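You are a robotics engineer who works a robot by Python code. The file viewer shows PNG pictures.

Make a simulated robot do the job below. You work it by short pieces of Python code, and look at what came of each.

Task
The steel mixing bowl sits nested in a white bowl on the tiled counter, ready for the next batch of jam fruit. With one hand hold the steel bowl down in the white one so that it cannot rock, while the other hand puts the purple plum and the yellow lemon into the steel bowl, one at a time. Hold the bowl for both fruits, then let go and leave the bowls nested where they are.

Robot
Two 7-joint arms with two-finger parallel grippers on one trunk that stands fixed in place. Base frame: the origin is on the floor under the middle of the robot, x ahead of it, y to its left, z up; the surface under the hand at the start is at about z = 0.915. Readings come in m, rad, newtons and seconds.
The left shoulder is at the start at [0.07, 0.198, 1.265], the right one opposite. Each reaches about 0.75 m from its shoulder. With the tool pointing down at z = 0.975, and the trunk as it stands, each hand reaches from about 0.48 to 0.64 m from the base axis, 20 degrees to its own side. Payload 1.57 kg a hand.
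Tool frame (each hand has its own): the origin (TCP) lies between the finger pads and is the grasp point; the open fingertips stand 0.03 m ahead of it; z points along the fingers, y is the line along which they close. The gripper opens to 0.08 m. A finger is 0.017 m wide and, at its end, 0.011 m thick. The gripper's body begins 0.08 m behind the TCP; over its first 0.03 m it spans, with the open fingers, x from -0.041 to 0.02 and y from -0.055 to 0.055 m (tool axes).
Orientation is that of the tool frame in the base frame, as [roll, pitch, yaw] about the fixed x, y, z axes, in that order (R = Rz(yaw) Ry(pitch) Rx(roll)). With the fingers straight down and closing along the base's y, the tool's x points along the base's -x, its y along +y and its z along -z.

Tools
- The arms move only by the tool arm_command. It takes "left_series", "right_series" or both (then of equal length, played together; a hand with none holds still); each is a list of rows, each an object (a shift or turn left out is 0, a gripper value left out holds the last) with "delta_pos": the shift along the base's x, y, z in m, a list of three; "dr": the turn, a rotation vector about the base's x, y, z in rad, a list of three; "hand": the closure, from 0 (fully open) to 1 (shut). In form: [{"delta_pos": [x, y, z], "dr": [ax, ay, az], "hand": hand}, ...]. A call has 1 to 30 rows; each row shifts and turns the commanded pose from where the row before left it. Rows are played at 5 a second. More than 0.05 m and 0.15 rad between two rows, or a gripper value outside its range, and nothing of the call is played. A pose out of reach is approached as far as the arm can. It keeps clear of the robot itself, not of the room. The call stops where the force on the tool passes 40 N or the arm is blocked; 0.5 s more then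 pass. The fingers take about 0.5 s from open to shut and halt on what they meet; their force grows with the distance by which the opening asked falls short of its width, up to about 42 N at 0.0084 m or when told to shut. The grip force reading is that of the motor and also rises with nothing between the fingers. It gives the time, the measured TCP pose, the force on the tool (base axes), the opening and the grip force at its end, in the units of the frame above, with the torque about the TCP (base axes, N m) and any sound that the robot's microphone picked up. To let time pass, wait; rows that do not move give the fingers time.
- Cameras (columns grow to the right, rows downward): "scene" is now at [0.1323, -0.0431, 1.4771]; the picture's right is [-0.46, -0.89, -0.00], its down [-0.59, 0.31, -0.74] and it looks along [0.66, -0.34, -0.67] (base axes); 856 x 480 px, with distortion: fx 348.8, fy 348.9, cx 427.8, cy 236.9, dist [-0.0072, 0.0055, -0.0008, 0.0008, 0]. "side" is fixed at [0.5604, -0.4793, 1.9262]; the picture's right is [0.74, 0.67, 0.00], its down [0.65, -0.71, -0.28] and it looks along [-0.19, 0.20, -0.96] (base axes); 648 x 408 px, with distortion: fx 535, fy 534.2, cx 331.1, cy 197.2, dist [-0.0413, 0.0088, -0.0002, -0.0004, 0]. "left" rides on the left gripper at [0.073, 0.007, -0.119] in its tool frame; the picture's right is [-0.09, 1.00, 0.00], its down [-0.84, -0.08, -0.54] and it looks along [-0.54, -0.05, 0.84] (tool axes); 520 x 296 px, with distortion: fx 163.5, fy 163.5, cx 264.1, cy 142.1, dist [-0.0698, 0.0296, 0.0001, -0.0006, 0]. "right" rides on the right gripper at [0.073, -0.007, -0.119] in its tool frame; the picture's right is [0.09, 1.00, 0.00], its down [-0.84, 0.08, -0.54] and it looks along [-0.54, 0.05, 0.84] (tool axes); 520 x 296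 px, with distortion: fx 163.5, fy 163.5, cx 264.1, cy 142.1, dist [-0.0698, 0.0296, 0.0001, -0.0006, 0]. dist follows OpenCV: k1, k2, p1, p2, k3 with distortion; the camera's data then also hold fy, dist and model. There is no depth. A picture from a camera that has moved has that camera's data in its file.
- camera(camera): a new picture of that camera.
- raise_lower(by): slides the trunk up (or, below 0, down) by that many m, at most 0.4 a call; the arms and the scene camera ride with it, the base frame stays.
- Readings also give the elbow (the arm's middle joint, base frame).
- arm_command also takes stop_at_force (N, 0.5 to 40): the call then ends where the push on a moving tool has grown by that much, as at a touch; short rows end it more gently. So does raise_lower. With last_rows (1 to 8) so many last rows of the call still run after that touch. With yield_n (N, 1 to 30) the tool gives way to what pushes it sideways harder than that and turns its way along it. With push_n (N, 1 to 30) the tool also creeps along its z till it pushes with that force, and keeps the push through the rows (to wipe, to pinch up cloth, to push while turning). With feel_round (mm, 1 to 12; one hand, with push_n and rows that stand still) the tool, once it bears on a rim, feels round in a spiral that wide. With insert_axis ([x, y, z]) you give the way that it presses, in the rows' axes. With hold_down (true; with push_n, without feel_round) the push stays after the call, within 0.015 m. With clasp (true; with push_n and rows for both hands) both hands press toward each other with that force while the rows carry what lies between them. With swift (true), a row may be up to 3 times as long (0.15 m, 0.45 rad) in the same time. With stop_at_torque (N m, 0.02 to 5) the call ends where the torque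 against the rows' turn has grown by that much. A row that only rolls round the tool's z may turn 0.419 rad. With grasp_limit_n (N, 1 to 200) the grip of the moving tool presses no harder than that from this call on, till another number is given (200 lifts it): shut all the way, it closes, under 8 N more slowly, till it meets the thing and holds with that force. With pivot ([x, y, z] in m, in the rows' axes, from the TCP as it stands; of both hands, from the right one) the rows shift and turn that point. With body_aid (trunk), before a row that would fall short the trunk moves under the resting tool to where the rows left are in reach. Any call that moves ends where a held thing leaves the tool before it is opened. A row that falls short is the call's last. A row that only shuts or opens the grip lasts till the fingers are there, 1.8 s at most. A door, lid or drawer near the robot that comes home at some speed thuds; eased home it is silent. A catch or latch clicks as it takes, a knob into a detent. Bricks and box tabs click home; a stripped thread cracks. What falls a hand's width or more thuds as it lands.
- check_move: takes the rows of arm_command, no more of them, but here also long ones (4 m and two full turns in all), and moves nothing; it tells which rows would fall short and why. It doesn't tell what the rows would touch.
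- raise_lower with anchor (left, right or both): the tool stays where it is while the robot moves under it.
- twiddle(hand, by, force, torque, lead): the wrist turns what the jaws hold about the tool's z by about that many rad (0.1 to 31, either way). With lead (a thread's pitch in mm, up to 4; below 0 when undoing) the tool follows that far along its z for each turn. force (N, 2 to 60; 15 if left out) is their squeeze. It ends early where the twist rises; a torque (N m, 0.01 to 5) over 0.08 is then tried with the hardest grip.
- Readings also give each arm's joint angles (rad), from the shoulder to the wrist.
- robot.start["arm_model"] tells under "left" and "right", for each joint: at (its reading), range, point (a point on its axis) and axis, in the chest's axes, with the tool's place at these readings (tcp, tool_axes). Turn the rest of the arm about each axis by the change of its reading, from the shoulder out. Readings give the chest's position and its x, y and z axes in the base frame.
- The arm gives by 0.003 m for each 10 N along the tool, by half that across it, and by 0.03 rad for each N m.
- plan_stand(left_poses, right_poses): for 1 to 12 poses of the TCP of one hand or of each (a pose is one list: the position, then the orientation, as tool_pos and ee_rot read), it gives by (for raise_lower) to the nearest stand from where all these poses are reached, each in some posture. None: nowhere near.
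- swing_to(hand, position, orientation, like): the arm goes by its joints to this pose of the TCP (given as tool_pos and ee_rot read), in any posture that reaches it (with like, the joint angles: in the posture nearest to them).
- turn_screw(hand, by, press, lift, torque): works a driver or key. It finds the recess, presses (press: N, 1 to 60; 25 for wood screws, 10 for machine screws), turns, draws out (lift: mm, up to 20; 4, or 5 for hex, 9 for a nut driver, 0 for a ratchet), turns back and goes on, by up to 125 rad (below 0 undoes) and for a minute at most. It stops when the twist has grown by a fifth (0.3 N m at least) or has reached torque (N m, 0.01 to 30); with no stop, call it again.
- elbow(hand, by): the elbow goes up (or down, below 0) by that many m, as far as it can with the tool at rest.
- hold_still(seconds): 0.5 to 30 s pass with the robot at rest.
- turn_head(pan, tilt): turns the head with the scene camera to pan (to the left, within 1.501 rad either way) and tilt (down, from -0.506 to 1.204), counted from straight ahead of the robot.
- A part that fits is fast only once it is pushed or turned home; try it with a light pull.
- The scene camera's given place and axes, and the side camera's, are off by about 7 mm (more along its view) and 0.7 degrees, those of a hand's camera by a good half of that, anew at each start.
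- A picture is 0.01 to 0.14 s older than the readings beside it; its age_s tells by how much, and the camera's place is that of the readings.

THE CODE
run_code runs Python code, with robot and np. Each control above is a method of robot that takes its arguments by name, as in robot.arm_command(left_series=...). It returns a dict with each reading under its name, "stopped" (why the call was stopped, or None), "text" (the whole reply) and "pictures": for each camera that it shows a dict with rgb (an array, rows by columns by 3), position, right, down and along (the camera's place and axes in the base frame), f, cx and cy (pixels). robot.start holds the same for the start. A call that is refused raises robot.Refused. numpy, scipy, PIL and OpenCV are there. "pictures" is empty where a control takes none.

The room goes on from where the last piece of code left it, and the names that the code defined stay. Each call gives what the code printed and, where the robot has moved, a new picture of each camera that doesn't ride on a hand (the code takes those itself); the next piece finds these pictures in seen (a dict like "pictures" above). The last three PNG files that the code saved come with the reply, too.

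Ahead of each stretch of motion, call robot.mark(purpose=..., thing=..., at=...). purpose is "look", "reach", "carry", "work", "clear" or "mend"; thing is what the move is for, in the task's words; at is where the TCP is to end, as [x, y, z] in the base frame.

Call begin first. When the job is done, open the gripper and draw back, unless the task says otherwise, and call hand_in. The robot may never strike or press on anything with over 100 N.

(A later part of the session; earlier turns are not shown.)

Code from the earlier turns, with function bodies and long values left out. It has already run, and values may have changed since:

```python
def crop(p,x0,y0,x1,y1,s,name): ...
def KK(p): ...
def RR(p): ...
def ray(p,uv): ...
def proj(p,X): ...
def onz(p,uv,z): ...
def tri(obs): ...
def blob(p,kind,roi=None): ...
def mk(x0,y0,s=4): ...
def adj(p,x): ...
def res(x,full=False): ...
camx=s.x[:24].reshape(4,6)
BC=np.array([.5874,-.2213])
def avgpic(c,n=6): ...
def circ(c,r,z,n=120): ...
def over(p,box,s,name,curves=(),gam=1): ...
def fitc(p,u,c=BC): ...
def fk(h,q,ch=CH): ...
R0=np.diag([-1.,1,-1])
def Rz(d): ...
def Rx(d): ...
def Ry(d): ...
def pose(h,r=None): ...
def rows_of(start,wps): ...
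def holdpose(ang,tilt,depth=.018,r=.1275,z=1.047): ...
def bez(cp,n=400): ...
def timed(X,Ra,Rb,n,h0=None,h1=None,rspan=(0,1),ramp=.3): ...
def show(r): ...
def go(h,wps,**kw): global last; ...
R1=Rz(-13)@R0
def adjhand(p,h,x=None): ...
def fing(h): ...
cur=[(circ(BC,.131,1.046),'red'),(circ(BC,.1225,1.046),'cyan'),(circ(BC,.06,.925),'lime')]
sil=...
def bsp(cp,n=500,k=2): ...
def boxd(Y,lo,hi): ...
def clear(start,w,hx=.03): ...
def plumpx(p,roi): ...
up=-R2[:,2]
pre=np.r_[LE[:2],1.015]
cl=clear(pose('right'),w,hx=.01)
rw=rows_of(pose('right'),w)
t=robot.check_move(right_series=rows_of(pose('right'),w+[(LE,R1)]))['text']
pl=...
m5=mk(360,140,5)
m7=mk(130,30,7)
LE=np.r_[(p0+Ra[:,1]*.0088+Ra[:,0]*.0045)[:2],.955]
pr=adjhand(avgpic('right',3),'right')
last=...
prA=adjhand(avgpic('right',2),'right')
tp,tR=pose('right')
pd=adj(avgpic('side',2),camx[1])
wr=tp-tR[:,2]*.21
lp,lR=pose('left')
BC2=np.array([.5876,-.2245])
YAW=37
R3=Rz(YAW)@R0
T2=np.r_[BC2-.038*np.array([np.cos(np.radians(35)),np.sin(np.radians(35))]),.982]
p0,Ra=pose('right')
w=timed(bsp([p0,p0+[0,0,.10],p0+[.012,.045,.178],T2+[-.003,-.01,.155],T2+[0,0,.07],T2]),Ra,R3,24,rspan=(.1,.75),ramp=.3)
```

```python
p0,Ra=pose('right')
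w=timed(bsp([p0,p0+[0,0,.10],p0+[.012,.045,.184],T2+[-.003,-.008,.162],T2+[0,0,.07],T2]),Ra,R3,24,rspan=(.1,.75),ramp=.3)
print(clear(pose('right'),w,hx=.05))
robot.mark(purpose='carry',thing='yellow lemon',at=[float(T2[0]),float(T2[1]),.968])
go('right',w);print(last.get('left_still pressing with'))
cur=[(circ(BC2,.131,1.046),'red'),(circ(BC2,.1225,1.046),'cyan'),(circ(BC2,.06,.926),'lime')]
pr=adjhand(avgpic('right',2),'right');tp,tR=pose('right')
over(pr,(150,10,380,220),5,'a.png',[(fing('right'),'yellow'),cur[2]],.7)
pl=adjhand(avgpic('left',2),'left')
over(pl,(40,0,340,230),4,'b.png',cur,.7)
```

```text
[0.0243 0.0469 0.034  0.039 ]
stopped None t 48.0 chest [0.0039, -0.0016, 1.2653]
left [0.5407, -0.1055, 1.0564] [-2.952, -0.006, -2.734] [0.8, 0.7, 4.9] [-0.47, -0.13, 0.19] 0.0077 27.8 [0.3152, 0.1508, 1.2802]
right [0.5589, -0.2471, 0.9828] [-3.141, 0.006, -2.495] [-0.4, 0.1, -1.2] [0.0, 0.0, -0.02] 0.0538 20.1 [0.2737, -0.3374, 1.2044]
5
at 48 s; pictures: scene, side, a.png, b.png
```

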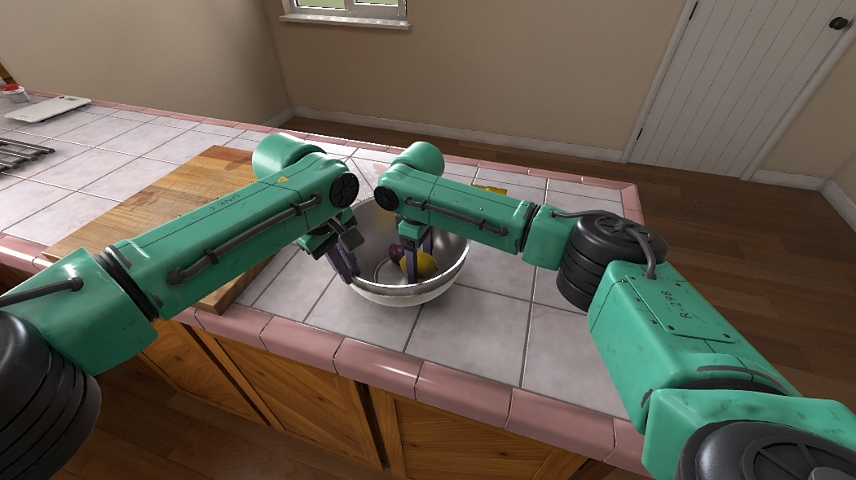

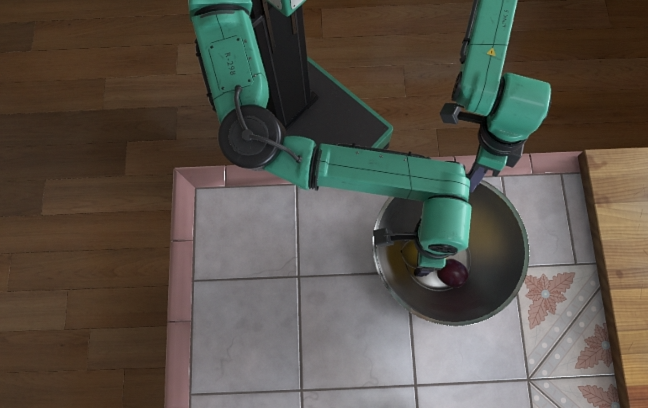

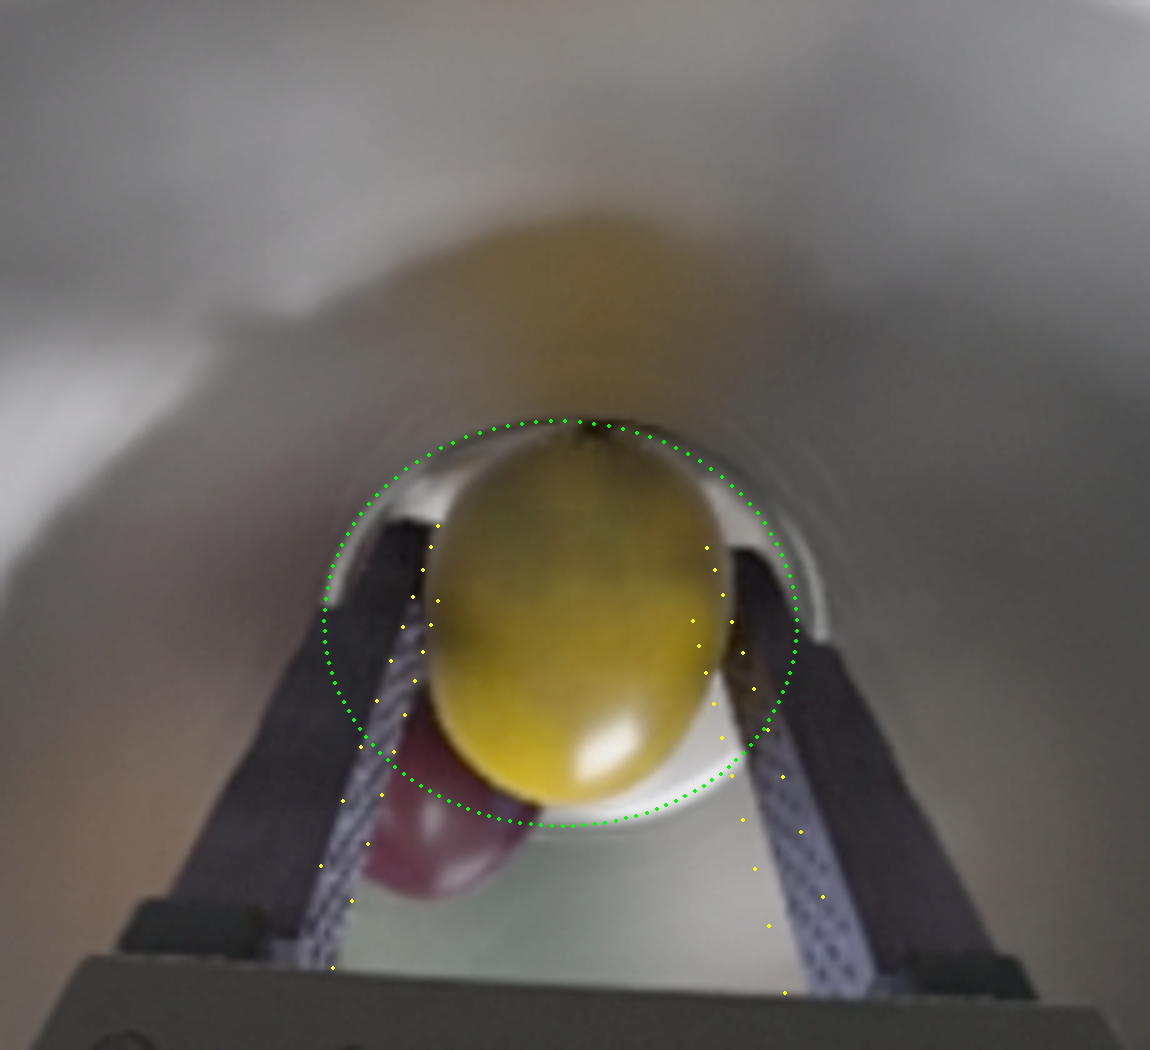

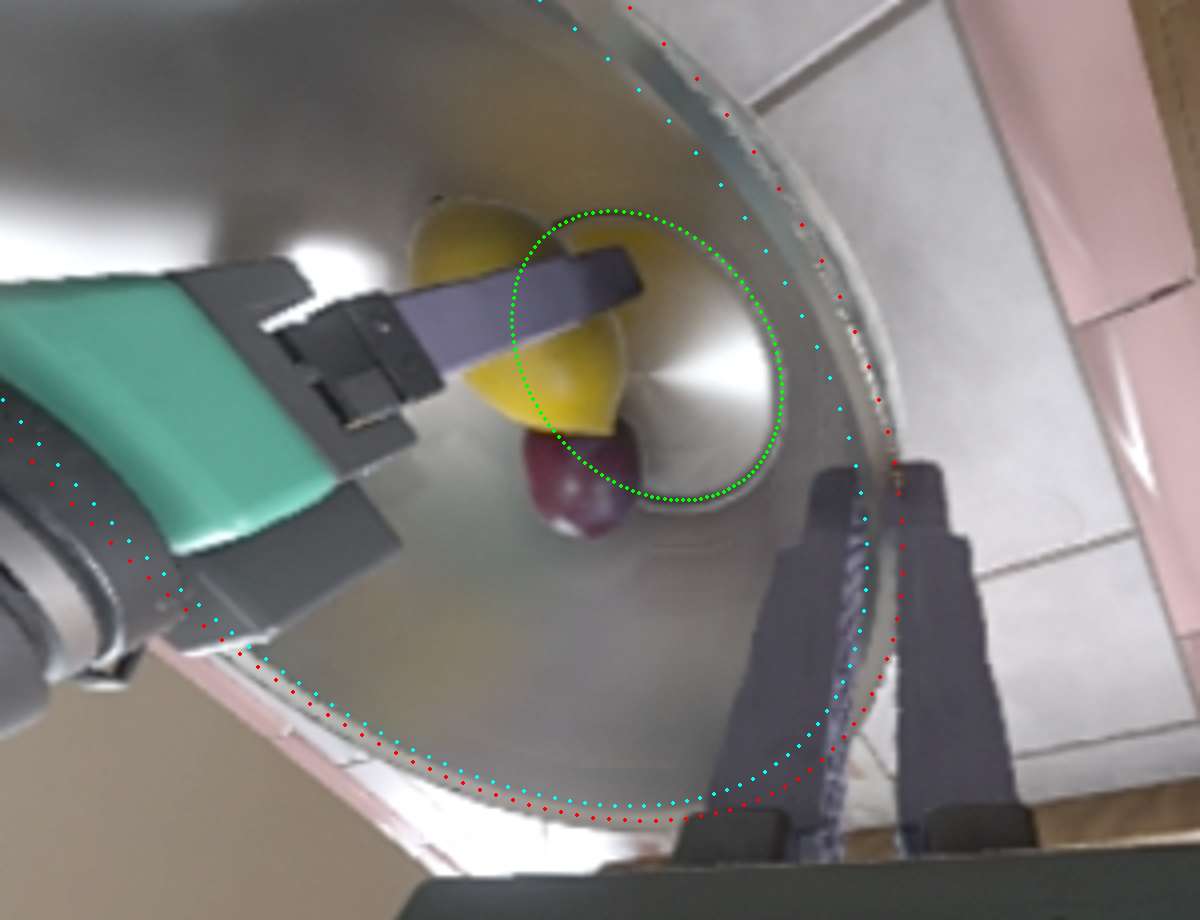

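```python
d=tR[:,1]*.001
rows=[{'delta_pos':[float(d[0]),float(d[1]),-.003]}]*4+[{'delta_pos':[0,0,-.002]}]*5
last=robot.arm_command(right_series=rows,stop_at_force=1.8);show(last);print(last.get('left_still pressing with'))
pl=adjhand(avgpic('left',2),'left')
over(pl,(110,20,270,170),6,'b.png',cur,.7)
```

```text
stopped stopped in row 8 (right hand): the force on the tool changed by as much as was asked; the commanded pose now lies on the row's line, as far along as the tool got t 50.1 chest [0.0037, -0.0016, 1.2653]
left [0.5407, -0.1055, 1.0564] [-2.952, -0.004, -2.733] [0.6, 1.2, 3.4] [-0.49, -0.15, 0.17] 0.0077 26.9 [0.3156, 0.1482, 1.2782]
right [0.5564, -0.2441, 0.9673] [-3.141, 0.006, -2.495] [-0.7, 0.1, -1.0] [0.0, 0.0, -0.01] 0.0538 19.5 [0.2693, -0.3316, 1.1956]
5
at 50 s; pictures: scene, side, b.png
```

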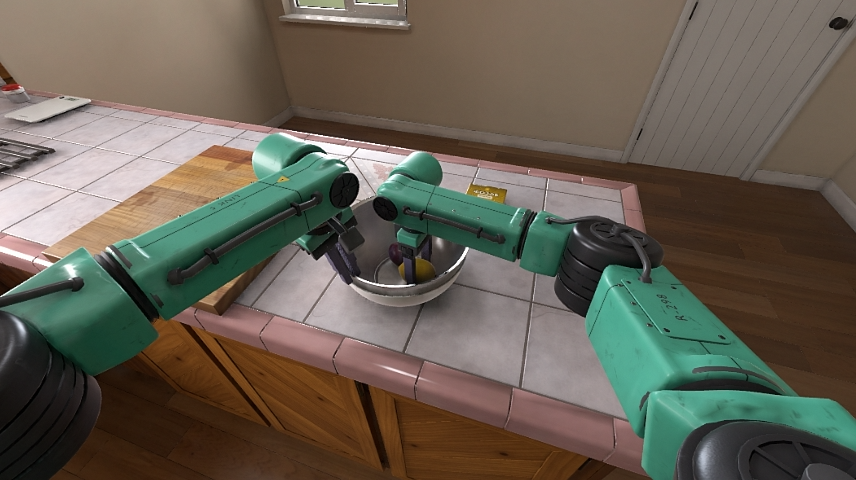

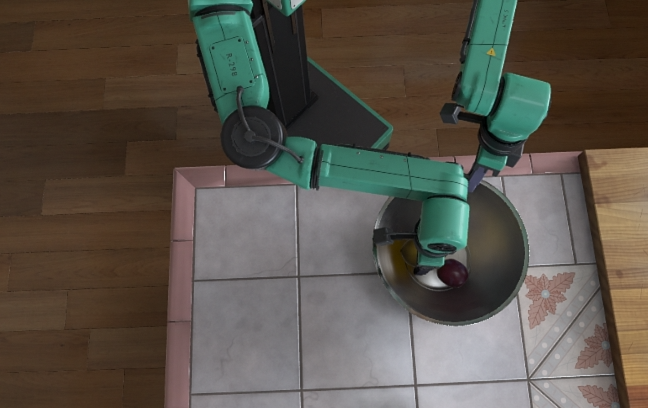

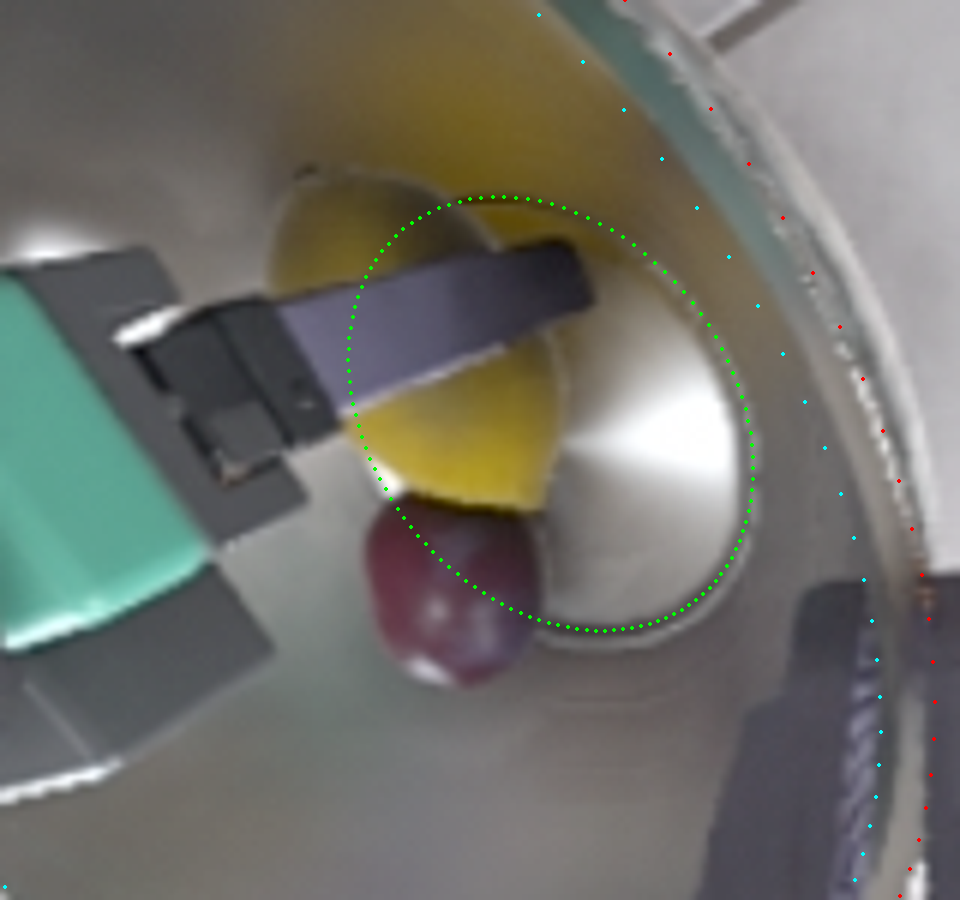

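```python
RE=np.array([.45,-.38,1.16])
robot.mark(purpose='clear',thing='yellow lemon',at=[float(v) for v in RE])
last=robot.arm_command(right_series=[{'hand':.17}]);show(last)
p0,Ra=pose('right')
w=timed(bsp([p0,p0+[0,0,.08],p0+[-.005,-.005,.175],RE]),Ra,Rz(20)@R0,14,rspan=(.4,1),ramp=.3)
w=[(p,R,(.17 if i<6 else 0)) for i,(p,R,h) in enumerate(w)]
print(clear(pose('right'),w,hx=.01));t=robot.check_move(right_series=rows_of(pose('right'),w))['text'];print(t)
if last['right_finger_gap']>.063 and 'short' not in t:
    go('right',w);print(last.get('left_still pressing with'))
pl=adjhand(avgpic('left',2),'left')
over(pl,(110,20,270,170),6,'b.png',cur,.7)
```

```text
stopped None t 51.7 chest [0.0039, -0.0012, 1.2653]
left [0.5407, -0.1056, 1.0565] [-2.952, -0.004, -2.733] [0.6, 2.4, 4.9] [-0.5, -0.16, 0.22] 0.0077 27.5 [0.3156, 0.1482, 1.2782]
right [0.5564, -0.244, 0.9682] [-3.141, 0.004, -2.495] [0.2, 0.7, -0.3] [0.01, -0.01, 0.03] 0.0667 0.1 [0.2708, -0.3321, 1.1984]
[0.053  0.0498 0.0322 0.0262]
every row is in reach
stopped None t 55.2 chest [0.0027, -0.0003, 1.2675]
left [0.5406, -0.1056, 1.0565] [-2.952, -0.004, -2.733] [1.4, 1.8, 5.2] [-0.51, -0.25, 0.16] 0.0077 27.1 [0.3156, 0.1482, 1.2782]
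right [0.4494, -0.3805, 1.1586] [3.14, -0.001, -2.794] [0.3, -0.3, 0.0] [0.05, 0.0, -0.01] 0.0799 0.0 [0.1703, -0.4306, 1.2669]
5
at 55 s; pictures: scene, side, b.png
```

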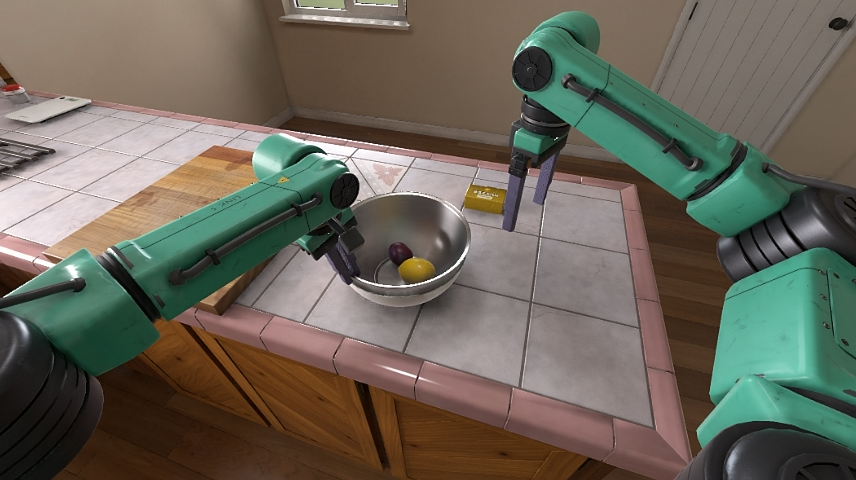

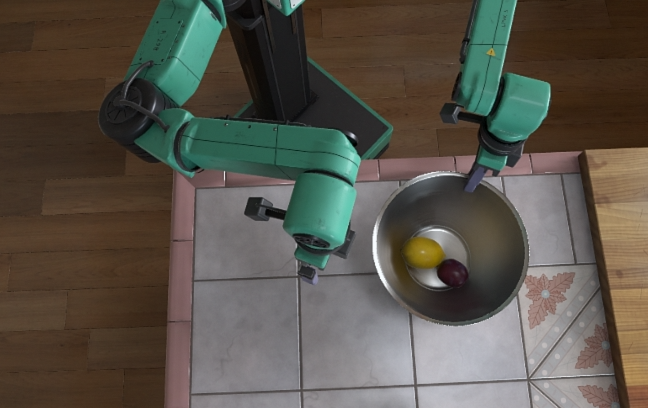

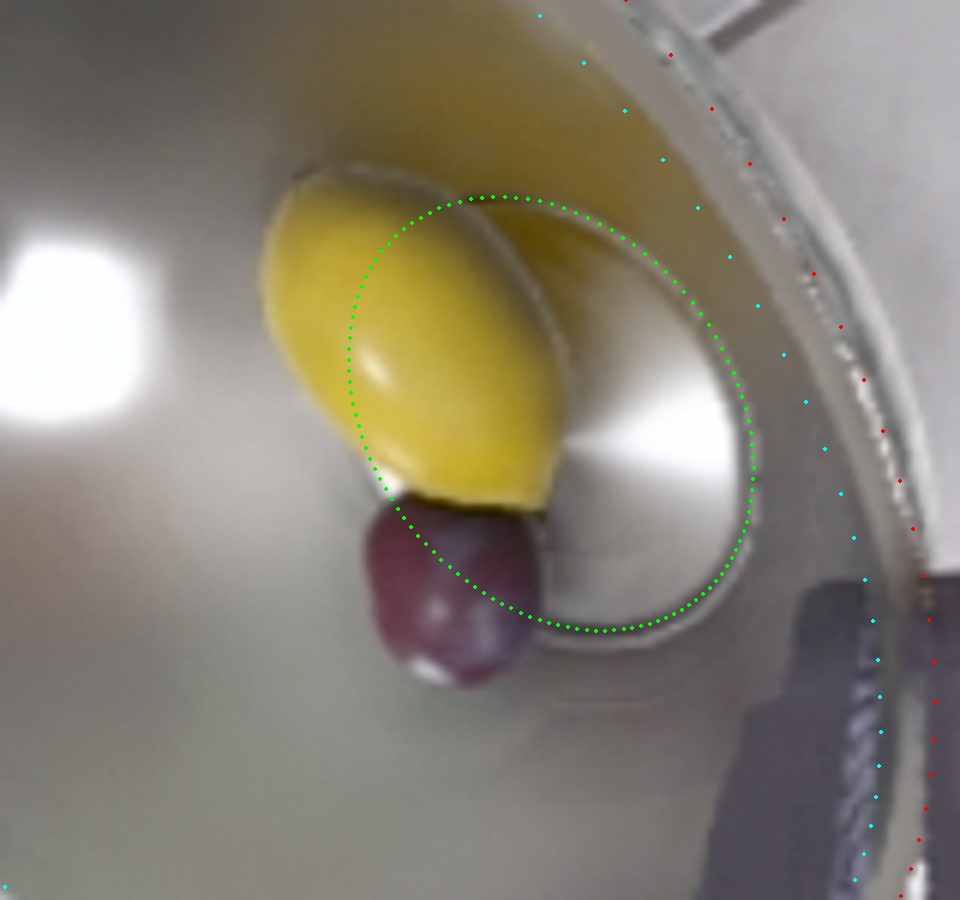

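```python
LEND=np.array([.46,-.04,1.18])
robot.mark(purpose='clear',thing='steel mixing bowl',at=[float(v) for v in LEND])
last=robot.arm_command(left_series=[{'hand':.5}]);show(last)
p0,Ra=pose('left')
w=timed(bez([p0,p0-Ra[:,2]*.06,p0-Ra[:,2]*.10,LEND]),Ra,Ra,8,.5,0)
t=robot.check_move(left_series=rows_of(pose('left'),w))['text'];print(t)
if last['left_finger_gap']>.03 and 'short' not in t: go('left',w)
cur0=[(circ(BC,.1317,1.0473),'red'),(circ(BC,.06,.925),'lime')]
over(adj(avgpic('scene',3),camx[0]),(310,170,530,320),6,'b.png',cur0,.8)
over(adj(avgpic('side',3),camx[1]),(360,150,550,335),5,'c.png',cur0,.8)
```

```text
stopped None t 56.1 chest [0.0046, -0.0011, 1.2669]
left [0.5397, -0.1038, 1.0543] [-2.963, -0.004, -2.735] [0.0, 0.4, 0.4] [-0.02, -0.03, -0.03] 0.0394 0.1 [0.3153, 0.1461, 1.2782]
right [0.4496, -0.3808, 1.1583] [3.14, -0.001, -2.794] [0.1, -0.7, 0.4] [0.0, 0.0, 0.0] 0.0799 0.1 [0.1703, -0.4306, 1.2669]
every row is in reach
stopped None t 58.1 chest [0.0046, -0.0009, 1.267]
left [0.4584, -0.0403, 1.1795] [-2.965, -0.002, -2.735] [0.0, 0.2, 0.0] [0.02, -0.01, 0.03] 0.0797 0.0 [0.3039, 0.2543, 1.3395]
right [0.4498, -0.3817, 1.1585] [3.14, -0.003, -2.794] [0.7, 0.7, -0.3] [-0.01, 0.01, -0.01] 0.0799 0.0 [0.1703, -0.4306, 1.2669]
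at 58 s; pictures: scene, side, b.png, c.png
```

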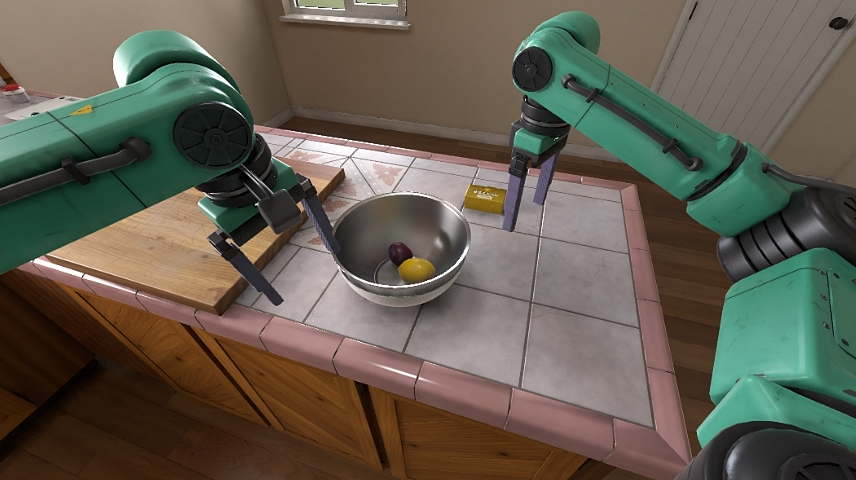

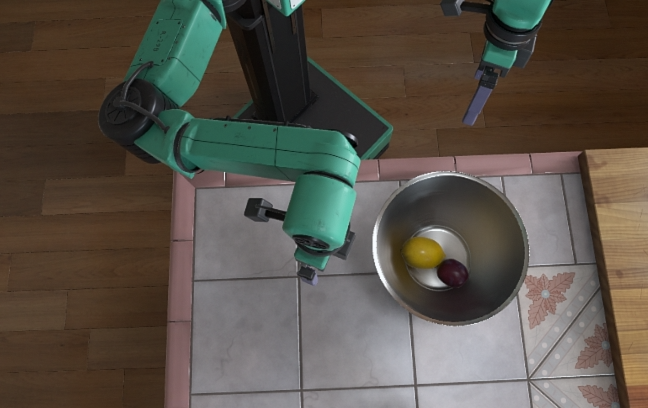

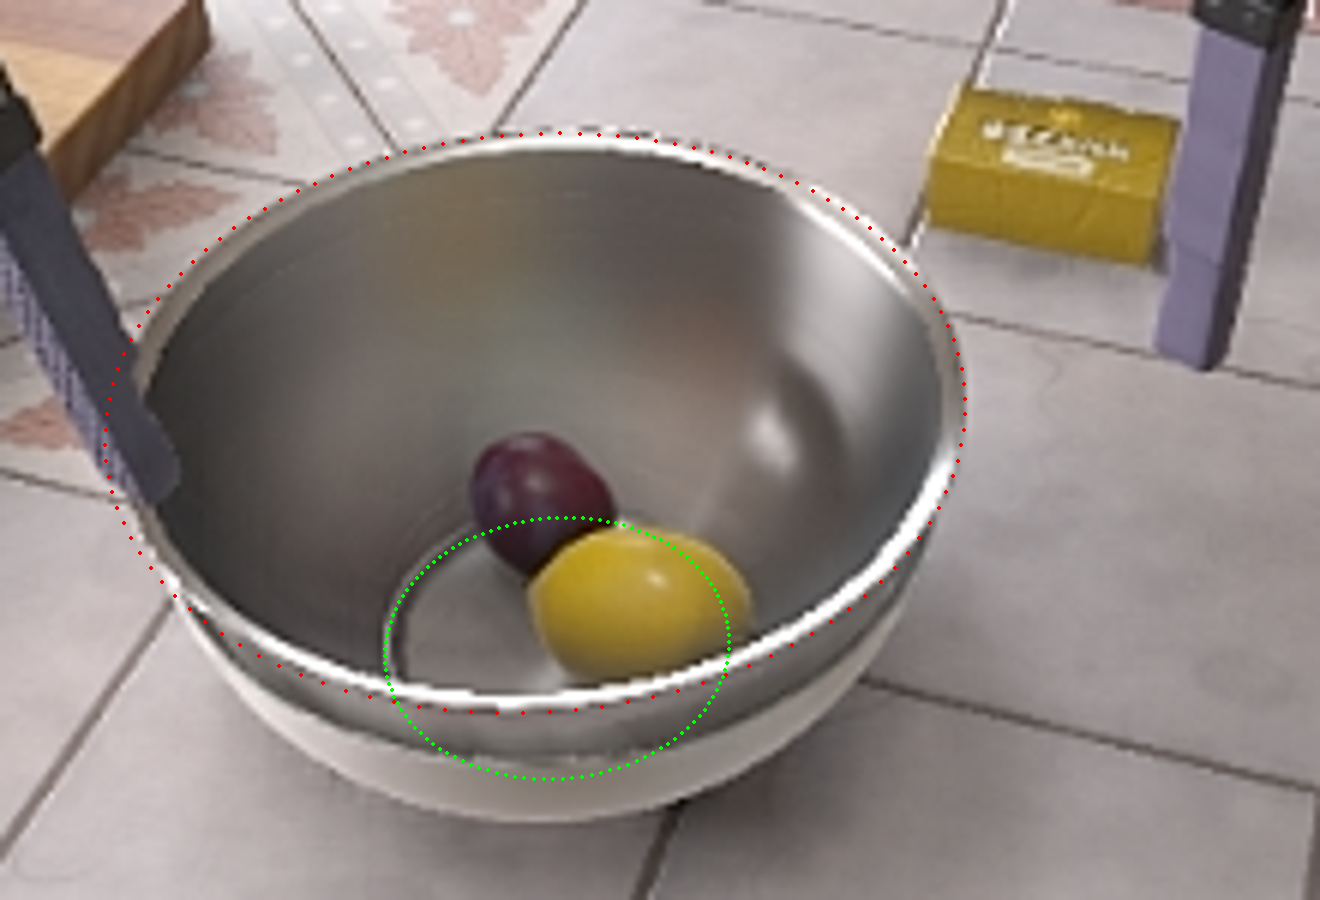

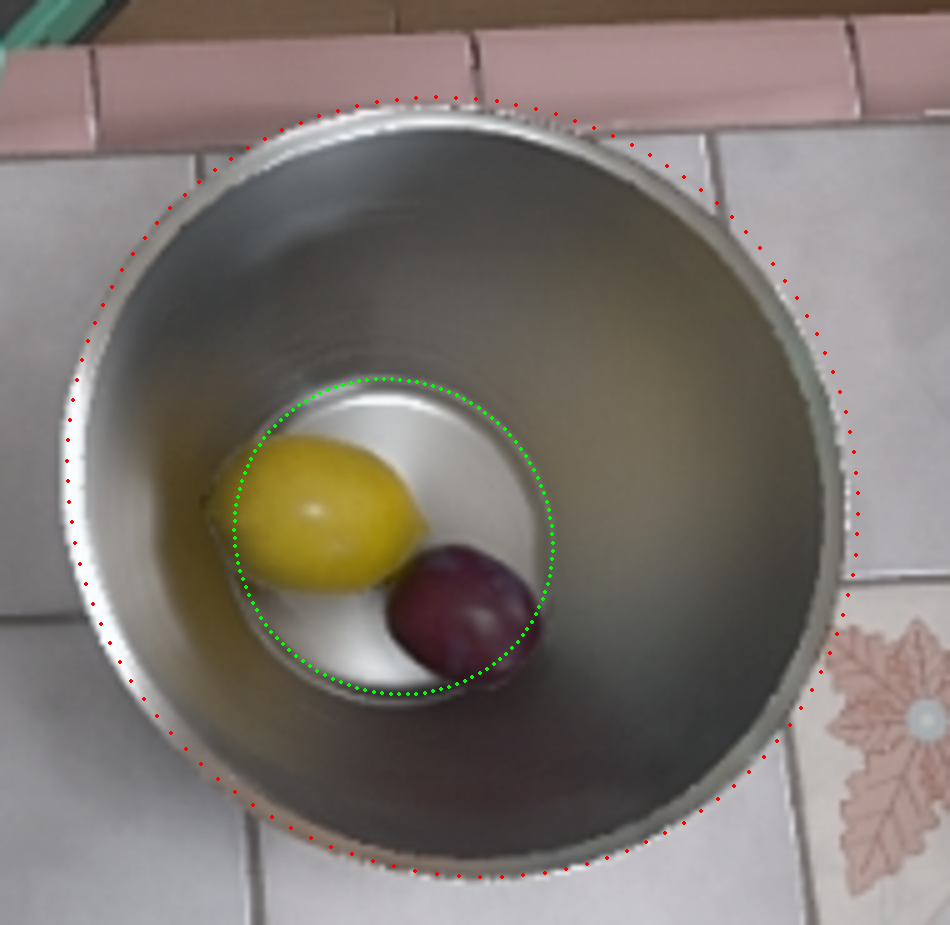

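Request:
hand_in()

```text
Handed in.
```

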